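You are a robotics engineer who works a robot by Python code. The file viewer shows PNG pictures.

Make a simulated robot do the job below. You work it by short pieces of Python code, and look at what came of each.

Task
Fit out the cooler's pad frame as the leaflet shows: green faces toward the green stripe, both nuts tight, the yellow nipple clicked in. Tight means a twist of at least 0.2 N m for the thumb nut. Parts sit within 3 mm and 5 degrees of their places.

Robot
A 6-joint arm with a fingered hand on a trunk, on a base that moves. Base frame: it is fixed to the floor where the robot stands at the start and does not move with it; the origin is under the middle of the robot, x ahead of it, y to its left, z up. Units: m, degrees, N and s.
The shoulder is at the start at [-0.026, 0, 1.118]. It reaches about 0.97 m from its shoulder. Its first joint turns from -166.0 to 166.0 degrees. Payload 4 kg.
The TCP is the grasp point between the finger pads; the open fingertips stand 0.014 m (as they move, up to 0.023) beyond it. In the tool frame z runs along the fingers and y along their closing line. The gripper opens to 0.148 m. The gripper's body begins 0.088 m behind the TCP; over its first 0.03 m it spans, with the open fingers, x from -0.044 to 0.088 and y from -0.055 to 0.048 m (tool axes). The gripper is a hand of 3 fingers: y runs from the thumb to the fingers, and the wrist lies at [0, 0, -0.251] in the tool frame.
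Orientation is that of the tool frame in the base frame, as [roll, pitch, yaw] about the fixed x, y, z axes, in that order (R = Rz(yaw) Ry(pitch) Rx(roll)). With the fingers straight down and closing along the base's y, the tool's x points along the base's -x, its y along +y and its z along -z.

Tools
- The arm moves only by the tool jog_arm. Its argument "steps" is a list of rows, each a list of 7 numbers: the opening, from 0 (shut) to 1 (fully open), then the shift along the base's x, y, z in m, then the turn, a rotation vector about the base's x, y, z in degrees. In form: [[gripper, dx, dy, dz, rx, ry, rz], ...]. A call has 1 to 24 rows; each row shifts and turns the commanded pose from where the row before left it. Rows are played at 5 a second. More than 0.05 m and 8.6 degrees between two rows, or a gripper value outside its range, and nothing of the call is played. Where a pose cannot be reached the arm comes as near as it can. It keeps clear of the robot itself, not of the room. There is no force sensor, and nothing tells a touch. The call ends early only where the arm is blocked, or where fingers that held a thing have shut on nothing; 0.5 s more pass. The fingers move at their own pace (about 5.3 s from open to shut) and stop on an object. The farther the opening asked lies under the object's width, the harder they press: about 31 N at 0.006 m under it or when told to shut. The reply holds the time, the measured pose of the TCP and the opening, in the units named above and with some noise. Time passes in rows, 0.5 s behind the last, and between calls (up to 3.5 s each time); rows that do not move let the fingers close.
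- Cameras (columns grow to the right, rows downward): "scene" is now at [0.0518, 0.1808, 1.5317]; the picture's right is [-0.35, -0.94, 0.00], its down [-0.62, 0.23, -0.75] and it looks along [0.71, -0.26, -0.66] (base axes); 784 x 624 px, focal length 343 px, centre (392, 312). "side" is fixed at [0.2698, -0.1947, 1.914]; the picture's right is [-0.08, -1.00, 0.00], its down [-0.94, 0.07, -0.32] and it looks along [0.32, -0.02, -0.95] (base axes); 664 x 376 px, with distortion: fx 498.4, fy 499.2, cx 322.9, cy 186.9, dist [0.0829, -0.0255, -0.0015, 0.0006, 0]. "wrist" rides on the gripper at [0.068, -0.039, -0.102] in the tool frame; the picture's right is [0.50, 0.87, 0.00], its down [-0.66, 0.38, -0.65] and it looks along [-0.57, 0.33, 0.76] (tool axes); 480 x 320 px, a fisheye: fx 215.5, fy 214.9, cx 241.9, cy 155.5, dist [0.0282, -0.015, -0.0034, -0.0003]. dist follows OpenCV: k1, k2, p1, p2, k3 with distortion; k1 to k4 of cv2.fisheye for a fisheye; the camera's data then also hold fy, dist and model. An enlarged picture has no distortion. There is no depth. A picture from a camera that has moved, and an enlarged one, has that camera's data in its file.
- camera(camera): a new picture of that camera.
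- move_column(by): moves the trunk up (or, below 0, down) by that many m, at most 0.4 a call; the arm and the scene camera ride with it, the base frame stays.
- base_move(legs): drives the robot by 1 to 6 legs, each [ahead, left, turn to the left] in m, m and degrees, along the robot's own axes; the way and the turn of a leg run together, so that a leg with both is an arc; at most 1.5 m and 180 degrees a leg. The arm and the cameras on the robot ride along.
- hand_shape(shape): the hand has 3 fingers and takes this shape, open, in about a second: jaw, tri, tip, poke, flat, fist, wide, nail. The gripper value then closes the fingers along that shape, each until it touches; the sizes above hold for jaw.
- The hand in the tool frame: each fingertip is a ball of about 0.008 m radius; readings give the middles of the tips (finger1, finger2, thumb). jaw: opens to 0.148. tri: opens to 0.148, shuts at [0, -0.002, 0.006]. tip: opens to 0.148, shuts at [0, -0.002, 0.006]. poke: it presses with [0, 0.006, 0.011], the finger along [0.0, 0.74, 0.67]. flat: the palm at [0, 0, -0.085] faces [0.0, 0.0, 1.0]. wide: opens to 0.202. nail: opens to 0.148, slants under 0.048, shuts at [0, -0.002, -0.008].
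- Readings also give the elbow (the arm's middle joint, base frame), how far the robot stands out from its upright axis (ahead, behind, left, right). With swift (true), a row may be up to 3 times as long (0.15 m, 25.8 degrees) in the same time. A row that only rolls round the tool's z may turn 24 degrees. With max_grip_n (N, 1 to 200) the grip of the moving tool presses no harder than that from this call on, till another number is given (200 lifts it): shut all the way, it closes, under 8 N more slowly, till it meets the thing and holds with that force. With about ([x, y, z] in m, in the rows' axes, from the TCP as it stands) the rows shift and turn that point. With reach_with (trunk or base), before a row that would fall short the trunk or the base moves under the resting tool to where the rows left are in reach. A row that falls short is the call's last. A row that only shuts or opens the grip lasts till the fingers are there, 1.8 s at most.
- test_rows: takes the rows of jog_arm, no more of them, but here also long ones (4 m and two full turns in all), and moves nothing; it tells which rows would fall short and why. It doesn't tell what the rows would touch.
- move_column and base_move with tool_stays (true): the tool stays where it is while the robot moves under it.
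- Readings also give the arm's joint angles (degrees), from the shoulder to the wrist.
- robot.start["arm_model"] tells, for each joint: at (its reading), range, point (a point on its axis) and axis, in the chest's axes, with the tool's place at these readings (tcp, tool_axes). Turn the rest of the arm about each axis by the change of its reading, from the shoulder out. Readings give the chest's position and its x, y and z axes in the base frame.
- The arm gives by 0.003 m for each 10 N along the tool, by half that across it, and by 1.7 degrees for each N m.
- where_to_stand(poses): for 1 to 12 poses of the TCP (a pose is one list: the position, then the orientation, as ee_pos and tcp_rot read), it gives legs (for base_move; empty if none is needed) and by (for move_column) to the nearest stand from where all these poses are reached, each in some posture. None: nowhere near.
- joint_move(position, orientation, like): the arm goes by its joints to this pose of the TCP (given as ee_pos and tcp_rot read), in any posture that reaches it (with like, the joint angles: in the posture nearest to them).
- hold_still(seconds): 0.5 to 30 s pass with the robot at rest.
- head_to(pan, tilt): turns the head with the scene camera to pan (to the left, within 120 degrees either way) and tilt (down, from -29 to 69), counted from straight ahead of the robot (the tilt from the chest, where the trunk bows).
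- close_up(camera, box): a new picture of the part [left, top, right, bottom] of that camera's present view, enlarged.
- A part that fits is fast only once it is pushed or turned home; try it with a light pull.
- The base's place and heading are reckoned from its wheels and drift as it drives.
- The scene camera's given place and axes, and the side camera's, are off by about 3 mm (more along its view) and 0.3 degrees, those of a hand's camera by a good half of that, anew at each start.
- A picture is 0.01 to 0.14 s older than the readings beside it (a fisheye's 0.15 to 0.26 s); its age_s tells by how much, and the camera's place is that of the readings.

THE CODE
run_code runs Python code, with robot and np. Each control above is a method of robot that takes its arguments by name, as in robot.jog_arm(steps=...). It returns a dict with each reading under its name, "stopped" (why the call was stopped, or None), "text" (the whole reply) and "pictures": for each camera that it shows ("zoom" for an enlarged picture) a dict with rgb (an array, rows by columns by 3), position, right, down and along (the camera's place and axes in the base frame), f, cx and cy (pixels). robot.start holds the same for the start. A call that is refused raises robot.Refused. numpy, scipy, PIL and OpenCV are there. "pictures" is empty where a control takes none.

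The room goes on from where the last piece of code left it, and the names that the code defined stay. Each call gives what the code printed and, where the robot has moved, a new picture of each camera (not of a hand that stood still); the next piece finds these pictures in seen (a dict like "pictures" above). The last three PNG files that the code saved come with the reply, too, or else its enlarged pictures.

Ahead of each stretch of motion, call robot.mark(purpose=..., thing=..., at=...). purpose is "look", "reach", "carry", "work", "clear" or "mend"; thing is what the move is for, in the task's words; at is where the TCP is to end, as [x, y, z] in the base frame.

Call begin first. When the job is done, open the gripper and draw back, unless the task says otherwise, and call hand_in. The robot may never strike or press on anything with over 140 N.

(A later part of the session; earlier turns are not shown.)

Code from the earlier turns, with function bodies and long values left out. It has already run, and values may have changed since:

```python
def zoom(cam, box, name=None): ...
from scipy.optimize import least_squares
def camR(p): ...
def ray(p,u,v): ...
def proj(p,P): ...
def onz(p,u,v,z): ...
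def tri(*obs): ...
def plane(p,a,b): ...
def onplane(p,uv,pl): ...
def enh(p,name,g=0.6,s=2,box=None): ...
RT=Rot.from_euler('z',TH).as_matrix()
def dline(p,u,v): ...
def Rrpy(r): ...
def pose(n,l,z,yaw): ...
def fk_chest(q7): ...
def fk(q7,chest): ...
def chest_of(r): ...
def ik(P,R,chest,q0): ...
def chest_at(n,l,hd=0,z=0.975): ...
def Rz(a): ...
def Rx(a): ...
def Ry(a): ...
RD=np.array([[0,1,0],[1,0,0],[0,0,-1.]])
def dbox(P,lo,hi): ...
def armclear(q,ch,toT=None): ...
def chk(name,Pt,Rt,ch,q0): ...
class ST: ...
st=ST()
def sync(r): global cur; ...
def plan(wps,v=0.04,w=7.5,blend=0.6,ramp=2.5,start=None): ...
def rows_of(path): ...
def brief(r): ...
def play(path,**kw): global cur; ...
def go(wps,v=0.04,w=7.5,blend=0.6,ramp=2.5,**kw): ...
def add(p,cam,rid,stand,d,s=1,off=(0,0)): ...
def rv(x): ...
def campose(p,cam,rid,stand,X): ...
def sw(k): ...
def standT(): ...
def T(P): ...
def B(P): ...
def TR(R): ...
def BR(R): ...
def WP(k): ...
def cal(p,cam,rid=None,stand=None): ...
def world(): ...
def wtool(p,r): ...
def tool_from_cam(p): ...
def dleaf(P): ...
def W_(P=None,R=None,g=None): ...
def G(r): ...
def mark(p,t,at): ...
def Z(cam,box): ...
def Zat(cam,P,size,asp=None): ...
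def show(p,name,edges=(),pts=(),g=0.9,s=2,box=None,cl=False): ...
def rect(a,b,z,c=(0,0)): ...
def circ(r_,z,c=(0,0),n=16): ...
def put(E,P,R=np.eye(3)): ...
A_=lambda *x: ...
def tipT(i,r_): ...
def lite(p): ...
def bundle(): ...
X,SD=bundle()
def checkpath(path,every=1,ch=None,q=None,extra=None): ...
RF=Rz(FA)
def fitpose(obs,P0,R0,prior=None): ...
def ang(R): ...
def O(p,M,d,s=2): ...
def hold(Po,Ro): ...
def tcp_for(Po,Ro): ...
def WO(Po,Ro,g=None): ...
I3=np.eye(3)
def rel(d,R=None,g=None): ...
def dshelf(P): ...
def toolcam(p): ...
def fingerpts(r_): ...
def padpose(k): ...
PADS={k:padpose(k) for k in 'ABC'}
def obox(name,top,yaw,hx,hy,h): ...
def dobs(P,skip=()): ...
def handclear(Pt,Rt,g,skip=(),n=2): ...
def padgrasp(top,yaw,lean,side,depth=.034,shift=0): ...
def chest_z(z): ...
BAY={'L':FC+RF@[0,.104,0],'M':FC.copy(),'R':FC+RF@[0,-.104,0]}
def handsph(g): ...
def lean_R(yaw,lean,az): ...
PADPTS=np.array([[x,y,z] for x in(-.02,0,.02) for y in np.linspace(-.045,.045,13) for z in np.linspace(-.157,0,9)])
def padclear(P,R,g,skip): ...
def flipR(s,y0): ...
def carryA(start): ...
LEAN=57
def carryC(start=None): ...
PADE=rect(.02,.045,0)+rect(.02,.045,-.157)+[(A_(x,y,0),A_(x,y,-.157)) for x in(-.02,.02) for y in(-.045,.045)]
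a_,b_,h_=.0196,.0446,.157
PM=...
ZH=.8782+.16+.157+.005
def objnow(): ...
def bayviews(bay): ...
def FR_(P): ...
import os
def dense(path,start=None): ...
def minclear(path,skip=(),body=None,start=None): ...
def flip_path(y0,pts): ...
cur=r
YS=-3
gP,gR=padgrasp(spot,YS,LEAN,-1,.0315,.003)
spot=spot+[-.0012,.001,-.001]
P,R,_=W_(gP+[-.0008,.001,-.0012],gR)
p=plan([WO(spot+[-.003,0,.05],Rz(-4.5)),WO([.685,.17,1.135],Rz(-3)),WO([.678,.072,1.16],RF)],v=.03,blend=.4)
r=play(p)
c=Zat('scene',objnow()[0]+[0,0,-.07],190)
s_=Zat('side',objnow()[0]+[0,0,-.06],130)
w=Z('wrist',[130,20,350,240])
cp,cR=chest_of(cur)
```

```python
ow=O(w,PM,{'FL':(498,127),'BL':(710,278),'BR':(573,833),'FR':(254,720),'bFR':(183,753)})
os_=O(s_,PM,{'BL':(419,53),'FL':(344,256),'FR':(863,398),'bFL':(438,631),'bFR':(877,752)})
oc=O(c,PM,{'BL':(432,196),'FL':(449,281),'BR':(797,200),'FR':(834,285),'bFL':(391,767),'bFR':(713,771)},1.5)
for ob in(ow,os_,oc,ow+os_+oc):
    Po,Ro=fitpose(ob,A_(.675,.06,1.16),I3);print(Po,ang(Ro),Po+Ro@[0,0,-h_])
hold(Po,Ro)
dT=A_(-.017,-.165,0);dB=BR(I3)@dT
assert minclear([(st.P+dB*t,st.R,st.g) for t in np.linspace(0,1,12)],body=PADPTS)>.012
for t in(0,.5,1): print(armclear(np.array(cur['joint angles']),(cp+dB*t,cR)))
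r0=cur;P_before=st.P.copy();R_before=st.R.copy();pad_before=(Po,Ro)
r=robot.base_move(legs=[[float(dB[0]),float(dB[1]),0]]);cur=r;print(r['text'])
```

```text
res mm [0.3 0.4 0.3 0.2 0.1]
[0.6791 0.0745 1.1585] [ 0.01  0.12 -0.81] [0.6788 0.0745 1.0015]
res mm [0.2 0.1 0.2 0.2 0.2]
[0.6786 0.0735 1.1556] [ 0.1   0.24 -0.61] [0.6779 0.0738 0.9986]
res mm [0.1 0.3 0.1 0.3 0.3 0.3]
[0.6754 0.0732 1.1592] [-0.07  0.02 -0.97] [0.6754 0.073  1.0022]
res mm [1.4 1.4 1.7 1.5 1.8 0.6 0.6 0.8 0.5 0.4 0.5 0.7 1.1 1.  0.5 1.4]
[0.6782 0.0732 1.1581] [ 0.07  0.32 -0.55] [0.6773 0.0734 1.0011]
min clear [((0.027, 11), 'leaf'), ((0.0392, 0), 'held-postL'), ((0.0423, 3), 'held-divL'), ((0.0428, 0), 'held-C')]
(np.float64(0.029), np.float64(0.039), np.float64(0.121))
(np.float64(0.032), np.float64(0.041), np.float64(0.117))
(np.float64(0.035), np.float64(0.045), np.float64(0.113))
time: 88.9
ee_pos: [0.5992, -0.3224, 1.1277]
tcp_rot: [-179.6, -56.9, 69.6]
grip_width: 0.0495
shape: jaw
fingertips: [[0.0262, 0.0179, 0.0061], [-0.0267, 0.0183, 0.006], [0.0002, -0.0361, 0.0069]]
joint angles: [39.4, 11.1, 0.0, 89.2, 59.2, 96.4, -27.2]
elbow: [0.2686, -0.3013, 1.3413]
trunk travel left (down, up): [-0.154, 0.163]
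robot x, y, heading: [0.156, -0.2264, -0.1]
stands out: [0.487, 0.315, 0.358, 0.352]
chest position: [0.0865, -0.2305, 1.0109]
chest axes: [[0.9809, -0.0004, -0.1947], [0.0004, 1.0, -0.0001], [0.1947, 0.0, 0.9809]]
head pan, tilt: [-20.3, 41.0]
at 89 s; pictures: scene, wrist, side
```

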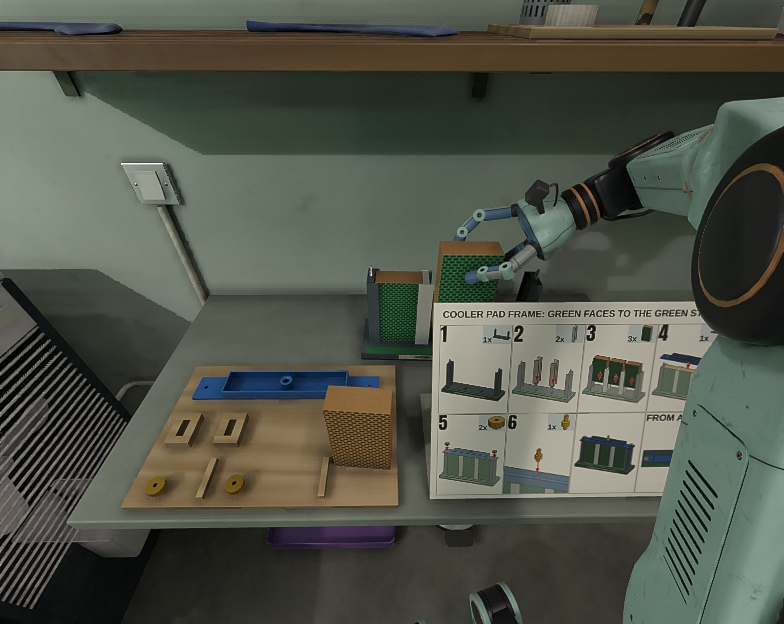

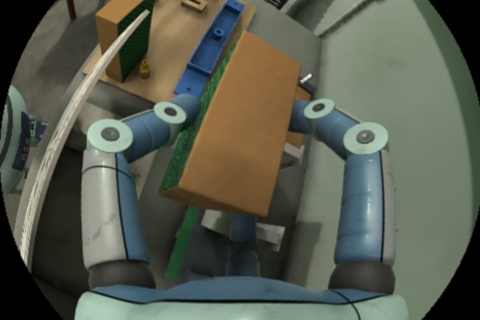

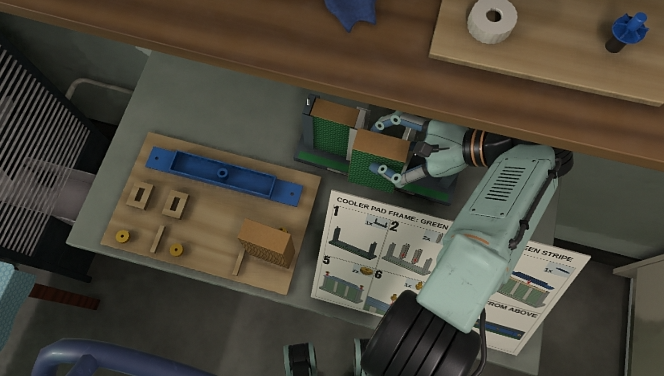

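```python
cp1,cR1=chest_of(r0);cp2,cR2=chest_of(cur);dR=Rz(ang(cR2@cR1.T)[2]);st.P=cp2+dR@(P_before-cp1);st.P[2]=P_before[2];st.R=dR@R_before;brief(cur)
X[('s',2)]=X[('s',1)].copy();STAND=2
LM=['nut1','nut2','holeL','boss','BFL','BFR','BBL','BBR','BbFR','studL','pLfFR','pLfFL','pLbFR','studR']
c1=Z('scene',[130,340,410,520]);show(c1,'z1.png',pts=[WP(k) for k in LM],g=.8,s=2,box=(0,100,784,540))
c2=Z('scene',[350,225,560,365]);show(c2,'z2.png',pts=[WP(k) for k in LM],g=.6,s=2,box=(0,60,784,560))
s_=Zat('side',objnow()[0]+[0.02,0,-.06],130);show(s_,'z3.png',put(PADE[:8],*objnow()),g=.7)
```

```text
t 88.9 stopped None T [ 0.6713 -0.0968  1.1277] err mm [ 0.5  0.3 -0.6] rot err [-0.1   0.22  0.21] w 0.0495 q [39.4, 11.1, 0.0, 89.2, 59.2, 96.4, -27.2] chest [0.0865, -0.2305, 1.0109]
at 89 s; pictures: z1.png, z2.png, z3.png
```

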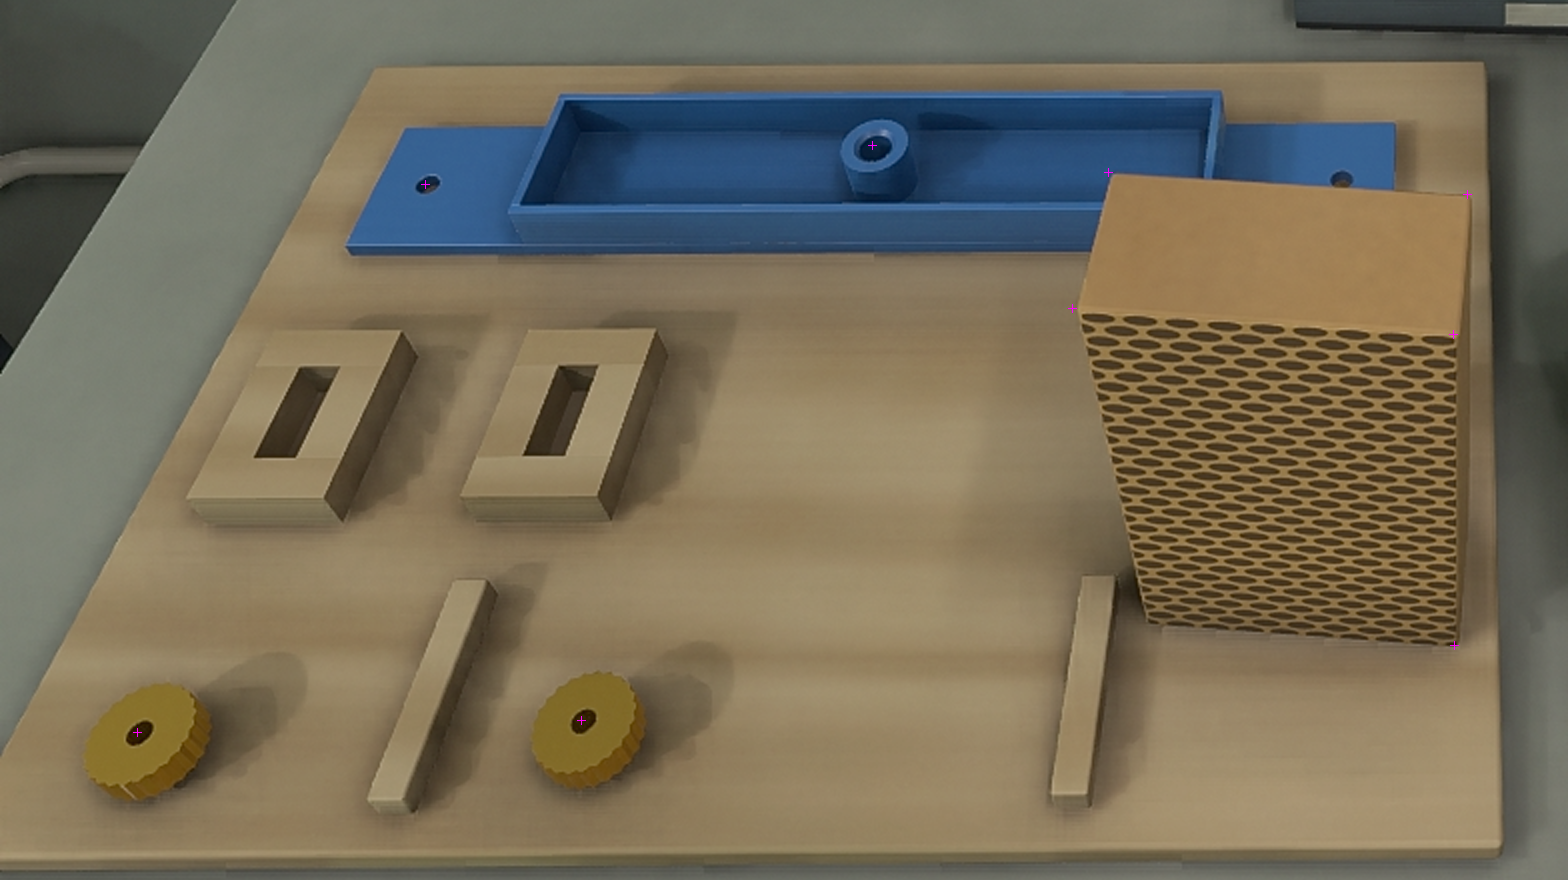

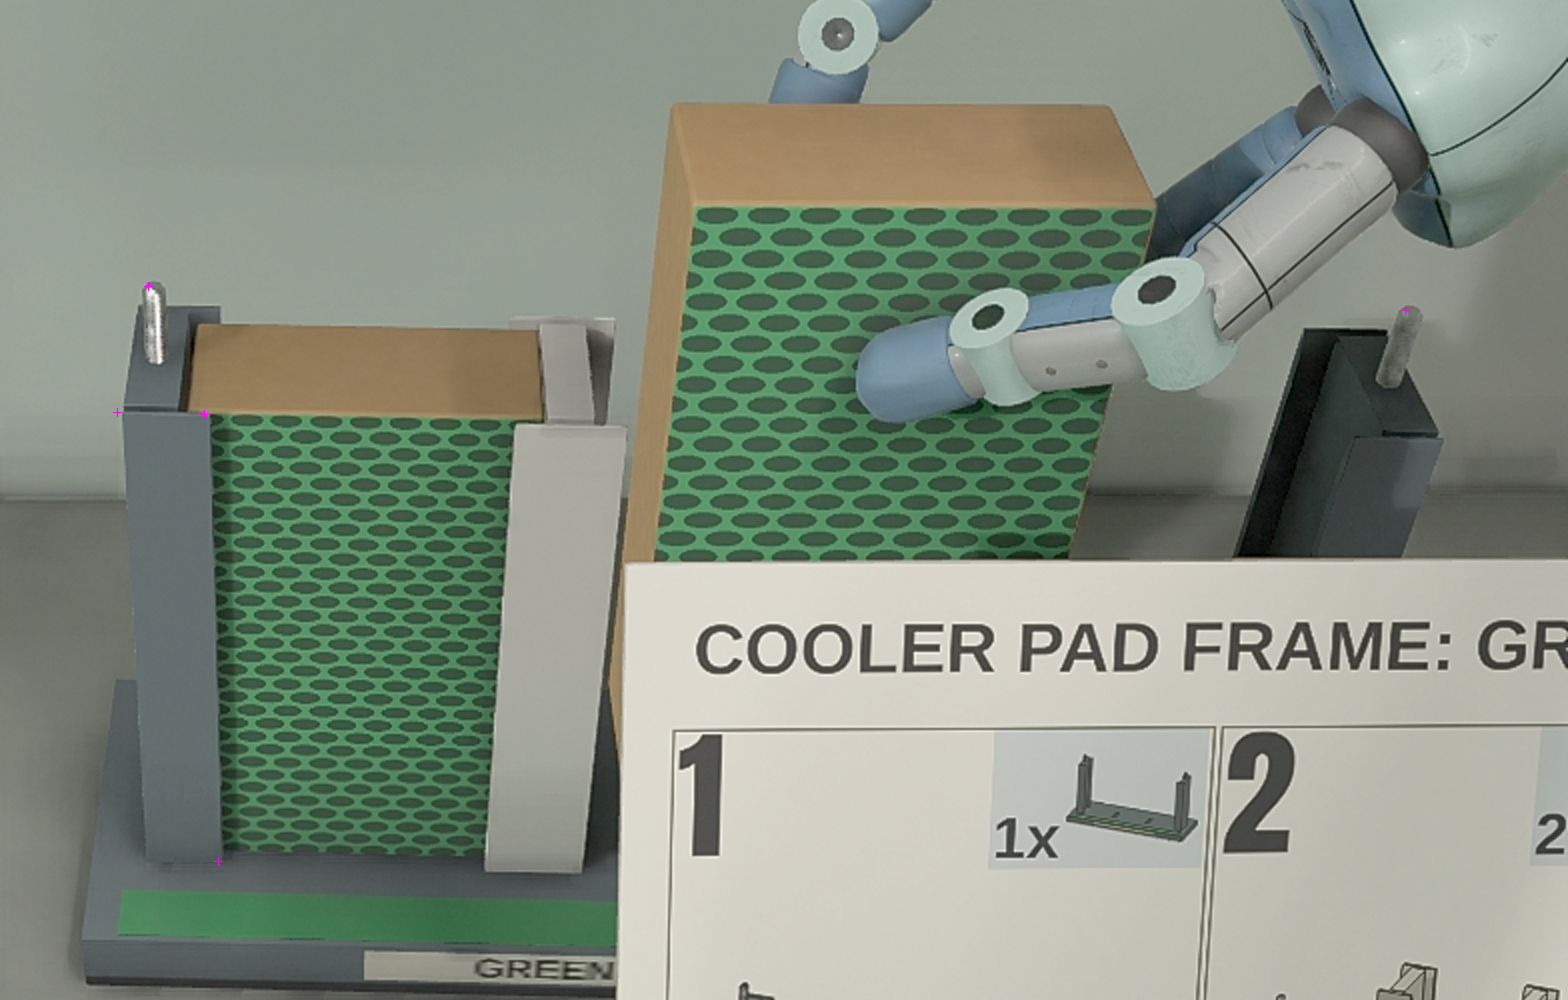

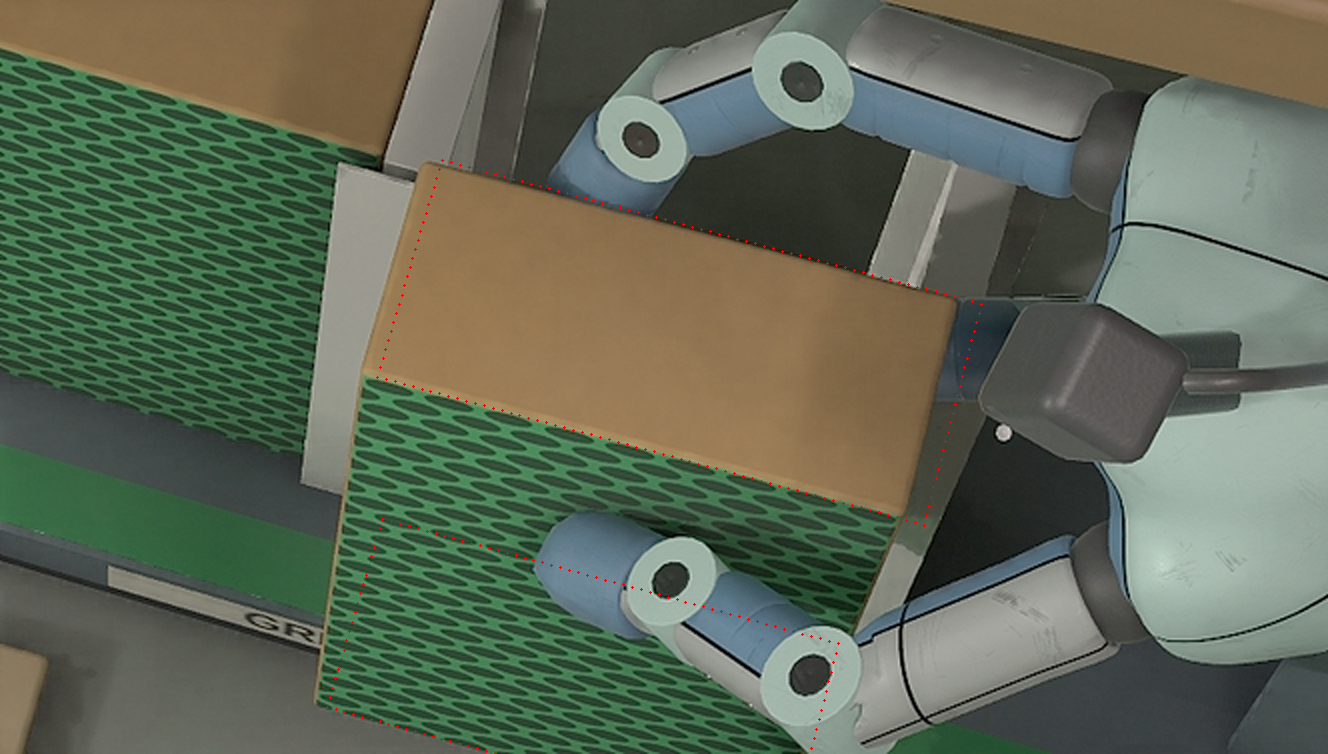

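```python
def fitstand(obs):
    def f(x):
        X[('s',STAND)]=x;res=[]
        for p,k,u,v in obs:
            o,d=ray(cal(p['raw'],'scene'),u,v);res+=list(np.cross((WP(k) if isinstance(k,str) else k)-o,d)*1000)
        return res
    s=least_squares(f,X[('s',STAND)].copy(),x_scale=.001,diff_step=None);X[('s',STAND)]=s.x;print('stand',s.x*1000,np.linalg.norm(np.reshape(s.fun,(-1,3)),axis=1).round(1))
def L_(p,d,s=2,off=(0,0)): return [(p,k,(u+.5)/s+off[0],(v+.5)/s+off[1]) for k,(u,v) in d.items()]
fitstand(L_(c1,{'nut1':(139.5,733),'nut2':(583,721.5),'holeL':(427,184.5),'boss':(874,145),'BFL':(1078,310),'BFR':(1457,335),'BBL':(1113,173),'BBR':(1471,196),'BbFR':(1458,646)},2,(0,100))+L_(c2,{'studL':(154,287),'pLfFR':(211,415),'pLfFL':(123,413),'studR':(1409,312)},2,(0,60)))
c2=cal(c2['raw'],'scene')
os_=O(s_,PM,{'BL':(420,160),'FL':(361,371),'FR':(903,517),'BR':(959,297),'bFL':(313,705)})
oc=O(c2,PM,{'BL':(671,102+120),'FL':(693,204+120),'BR':(1110,105+120),'FR':(1158,206+120)})
for ob in(os_,os_+oc):
    Po,Ro=fitpose(ob,*objnow());print(Po,ang(Ro),Po+Ro@[0,0,-h_])
hold(Po,Ro)
p=plan([WO([.703,BAY['M'][1]-.001,1.2015],RF@Rx(1.5)),WO([*BAY['M'][:2],ZH-.001],RF)],v=.018,ramp=2,blend=.35)
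checkpath(p,1,extra=lambda P,R,g:padclear(P,R,G(.036),()))
assert minclear(p,body=PADPTS)>.003
r=play(p)
s_,c=bayviews('M')
w=Z('wrist',[125,110,235,230]);show(w,'z3.png',g=.6)
```

```text
stand [-1.676   0.7216 -0.5461] [0.3 0.3 0.5 0.4 0.5 0.3 0.1 0.1 0.1 0.2 0.5 0.4 0.5]
res mm [0.3 0.3 0.3 0.2 0. ]
[ 0.6604 -0.0895  1.1605] [-0.03  0.36 -0.1 ] [ 0.6594 -0.0896  1.0035]
res mm [0.6 0.4 0.2 0.4 0.1 0.2 0.3 0.2 0.2]
[ 0.6616 -0.0898  1.1577] [ 0.11  0.4  -0.05] [ 0.6605 -0.0895  1.0007]
0 [ 0.674 -0.096  1.131] [ 39.  11.  89.  60.  96. -27.] ok [0.033, 0.042, 0.116] hand 0.054 pad-divR:48 leaf/f21:30
1 [ 0.683 -0.096  1.14 ] [ 39.  12.  86.  60.  97. -25.] ok [0.027, 0.036, 0.126] hand 0.066 pad-divR:39 leaf/f21:42
2 [ 0.694 -0.096  1.152] [ 39.  13.  83.  61.  98. -23.] ok [0.018, 0.027, 0.136] hand 0.069 pad-divR:28 leaf/f21:57
3 [ 0.705 -0.096  1.164] [ 39.  14.  79.  62.  99. -21.] ok [0.011, 0.02, 0.145] hand 0.058 pad-divR:17 shelf/cam:62
4 [ 0.718 -0.097  1.171] [ 39.  16.  75.  62.  99. -18.] ok [0.006, 0.015, 0.151] hand 0.05 pad-divR:6 shelf/cam:55
5 [ 0.734 -0.096  1.171] [ 38.  19.  71.  62.  99. -16.] ok [0.006, 0.014, 0.151] hand 0.05 pad-divR:5 shelf/cam:55
6 [ 0.75  -0.096  1.171] [ 38.  22.  66.  62. 100. -14.] ok [0.007, 0.015, 0.15] hand 0.05 pad-divR:4 shelf/cam:55
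7 [ 0.762 -0.096  1.17 ] [ 37.  24.  62.  62. 100. -13.] ok [0.009, 0.017, 0.147] hand 0.05 pad-divR:4 shelf/cam:55
8 [ 0.766 -0.096  1.17 ] [ 37.  24.  61.  62. 100. -12.] ok [0.01, 0.018, 0.146] hand 0.05 pad-divL:4 shelf/cam:55
min clear [((0.004, 8), 'held-divL'), ((0.004, 8), 'held-divR'), ((0.0157, 6), 'held-C'), ((0.0288, 0), 'leaf')]
t 91.0 stopped None T [ 0.7657 -0.0944  1.1691] err mm [-0.4  1.9 -0.8] rot err [0.01 0.18 0.06] w 0.0499 q [36.9, 24.6, 0.0, 60.5, 62.0, 100.2, -12.0] chest [0.0864, -0.2308, 1.0109]
at 91 s; pictures: scene, wrist, side, z1.png, z2.png, z3.png
```

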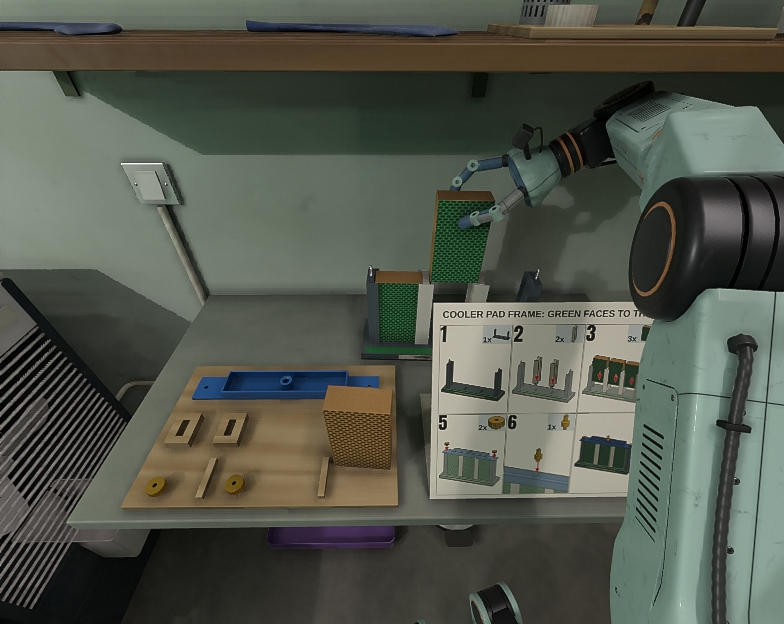

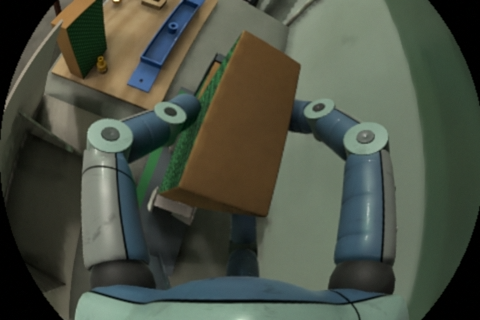

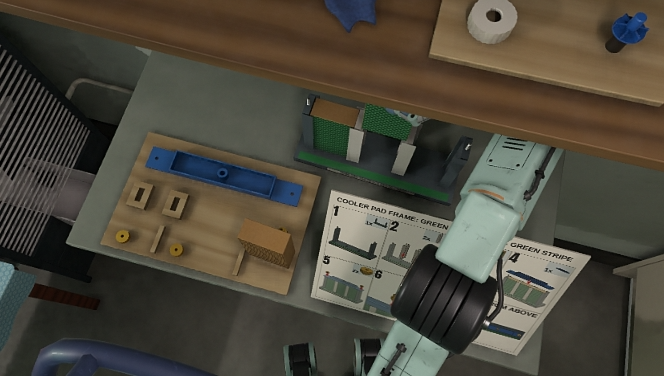

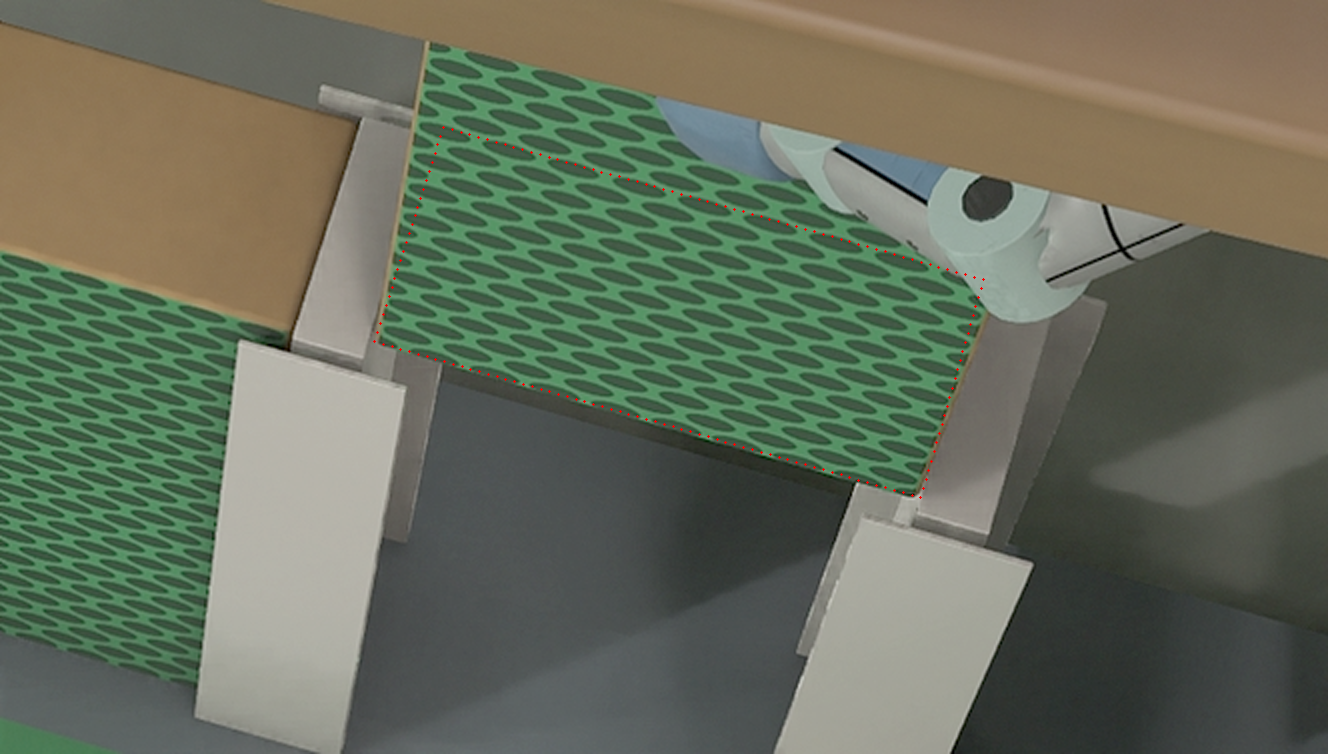

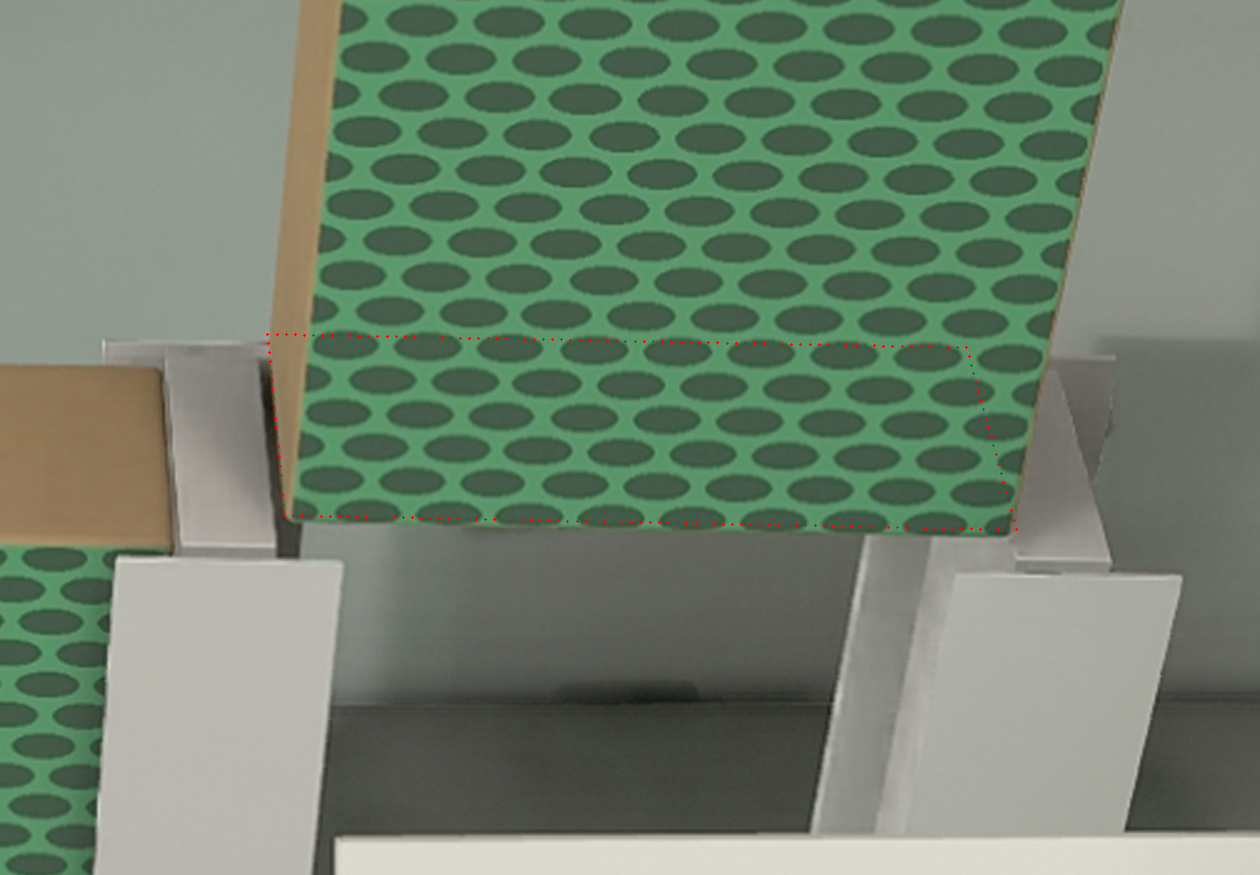

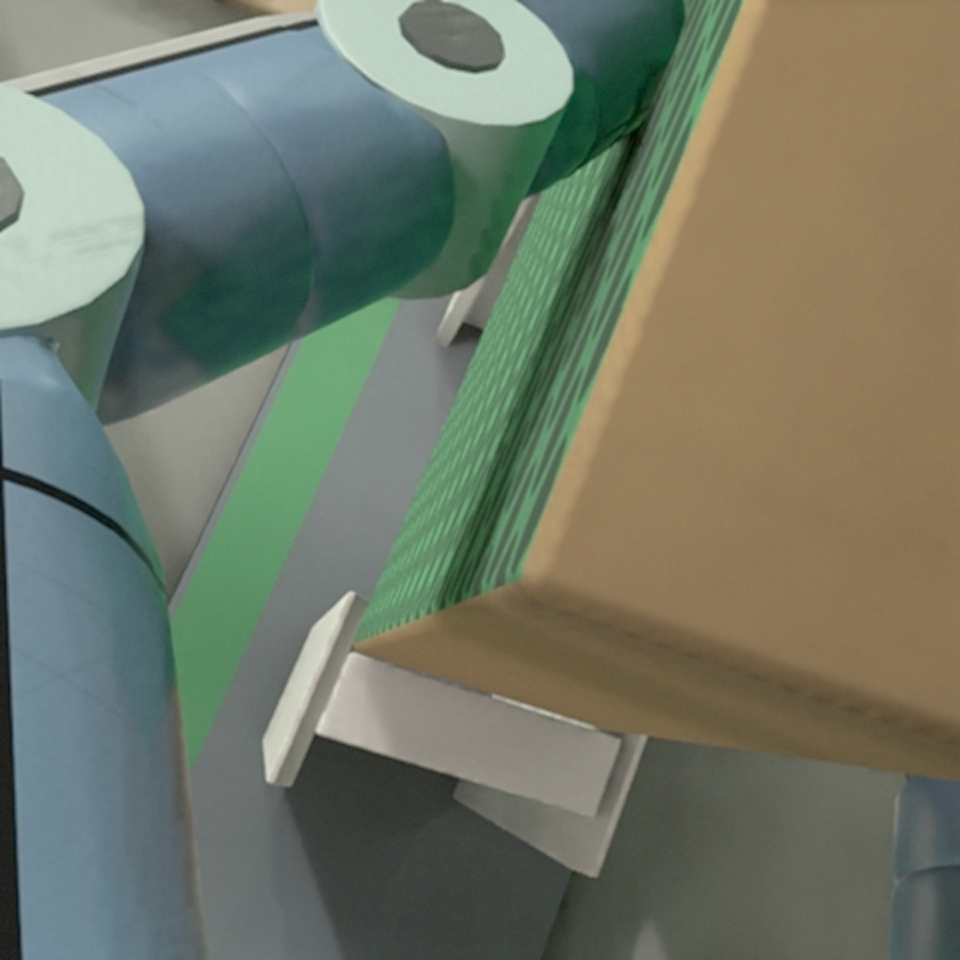

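```python
mark('work','front-left pad',T(st.P)+[0,0,-.164])
r=go([rel([.0002,.0004,-.001]),rel([.0002,.0004,-.014])],v=.004,ramp=1,blend=.2)
s_,c=bayviews('M');os.remove('z3.png')
p=plan([rel([0,0,-.149])],v=.012,ramp=3)
checkpath(p,3,extra=lambda P,R,g:handclear(P,R,G(.036),n=3))
```

```text
t 92.3 stopped None T [ 0.7649 -0.0963  1.1569] err mm [-1.4 -0.4  1. ] rot err [ 0.01  0.12 -0.02] w 0.0499 q [36.8, 24.5, 0.0, 63.0, 61.8, 98.8, -14.0] chest [0.0863, -0.2307, 1.0109]
0 [ 0.766 -0.096  1.154] [ 37.  24.  63.  62.  99. -14.] ok [0.019, 0.027, 0.138] hand 0.066 shelf/cam:71 divR/f11:77 divL/f10:95
3 [ 0.766 -0.096  1.127] [ 36.  25.  67.  61.  96. -18.] ok [0.033, 0.041, 0.124] hand 0.093 divR/f11:51 divL/f10:74 postR/f12:91
6 [ 0.766 -0.096  1.093] [ 36.  26.  72.  61.  93. -22.] ok [0.049, 0.058, 0.104] hand 0.122 divR/f11:18 divL/f10:53 studR/lobe:64
9 [ 0.766 -0.096  1.058] [ 36.  27.  75.  61.  91. -26.] ok [0.065, 0.074, 0.084] hand 0.119 divR/f10:3 divL/f20:34 studR/lobe:40
12 [ 0.766 -0.096  1.024] [ 35.  29.  78.  61.  88. -30.] ok [0.078, 0.088, 0.065] hand 0.11 divR/f10:3 divL/f00:16 studR/lobe:18
15 [ 0.766 -0.096  1.007] [ 35.  29.  79.  61.  87. -32.] ok [0.083, 0.094, 0.056] hand 0.107 divR/f10:3 studR/neck:6 postR/lobe:8
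at 92 s; pictures: scene, wrist, side, z1.png, z2.png
```

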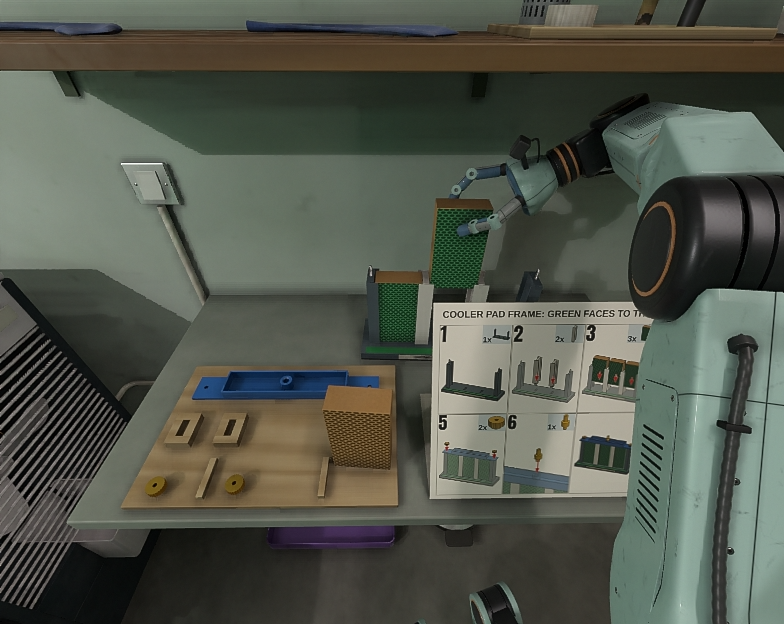

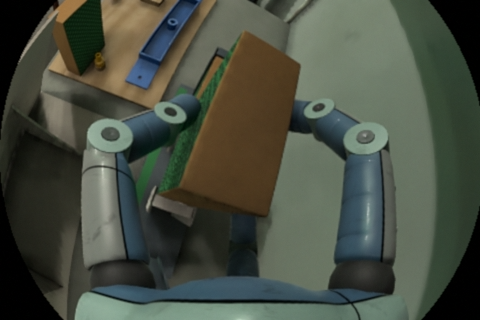

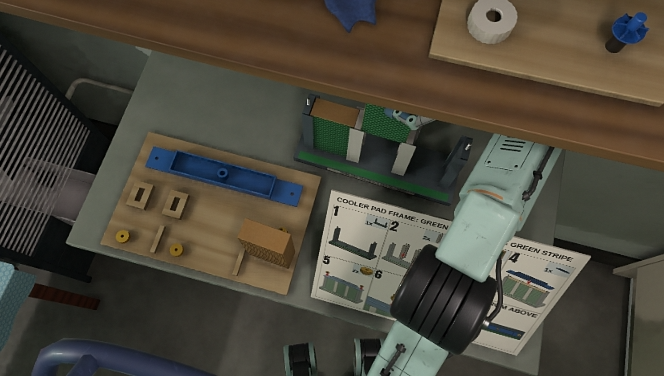

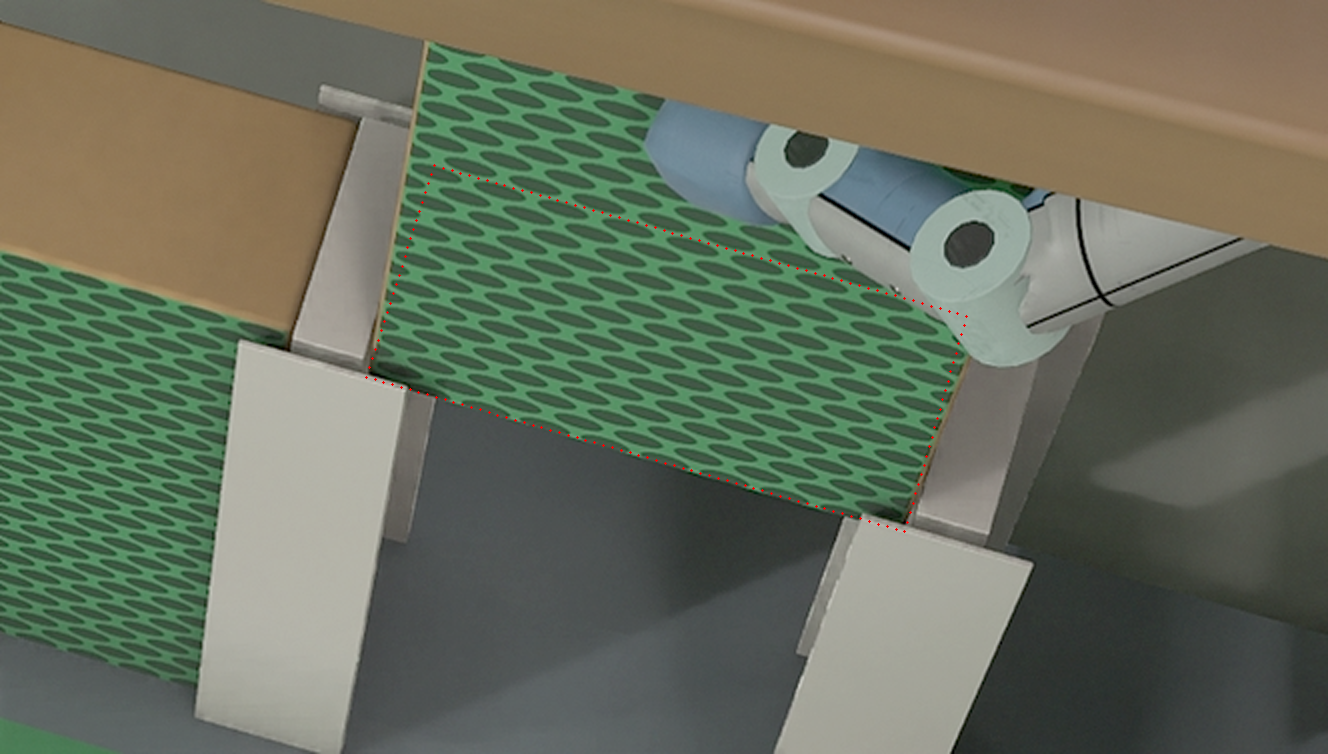

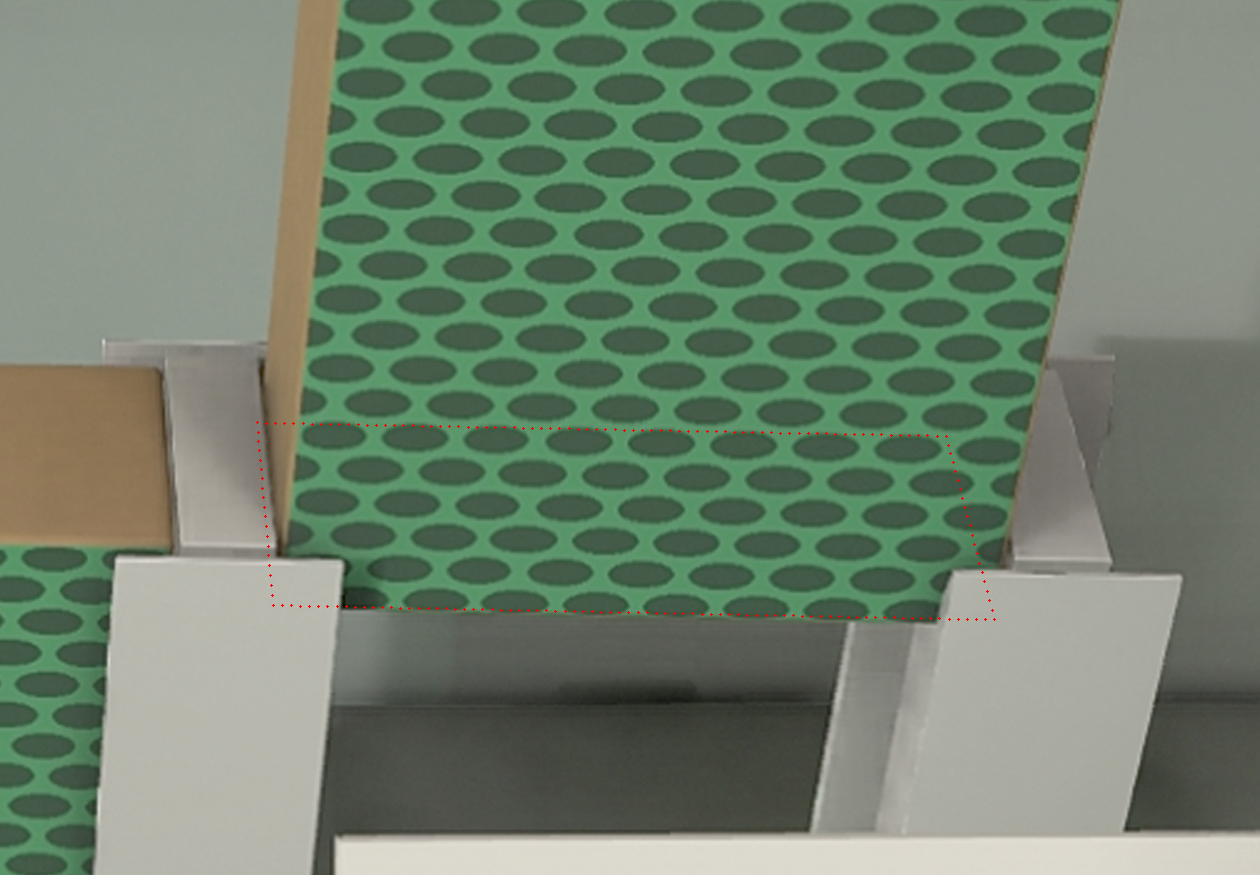

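```python
p=plan([rel([0,0,-.1485])],v=.012,ramp=4)
r=play(p);print(objnow()[0],r['fingertips'])
s_=Zat('side',BAY['M']+[-.01,-0.04,.10],170);show(s_,'z1.png',put(PADE[:8],BAY['M']+[0,0,.157],RF),g=.6)
c=Zat('scene',BAY['M']+[0,-.06,.18],170);show(c,'z2.png',g=.6,s=1.5)
```

```text
t 96.2 stopped None T [ 0.7668 -0.095   1.008 ] err mm [0.6 0.9 0.6] rot err [-0.49  0.08  0.1 ] w 0.0499 q [34.9, 29.3, 0.0, 79.0, 60.7, 86.9, -31.5] chest [0.0862, -0.2308, 1.0109]
[ 0.7565 -0.0894  1.0367] [[0.0262, 0.0179, 0.0061], [-0.0267, 0.0183, 0.006], [0.0, -0.0348, 0.007]]
at 96 s; pictures: scene, wrist, side, z1.png, z2.png
```

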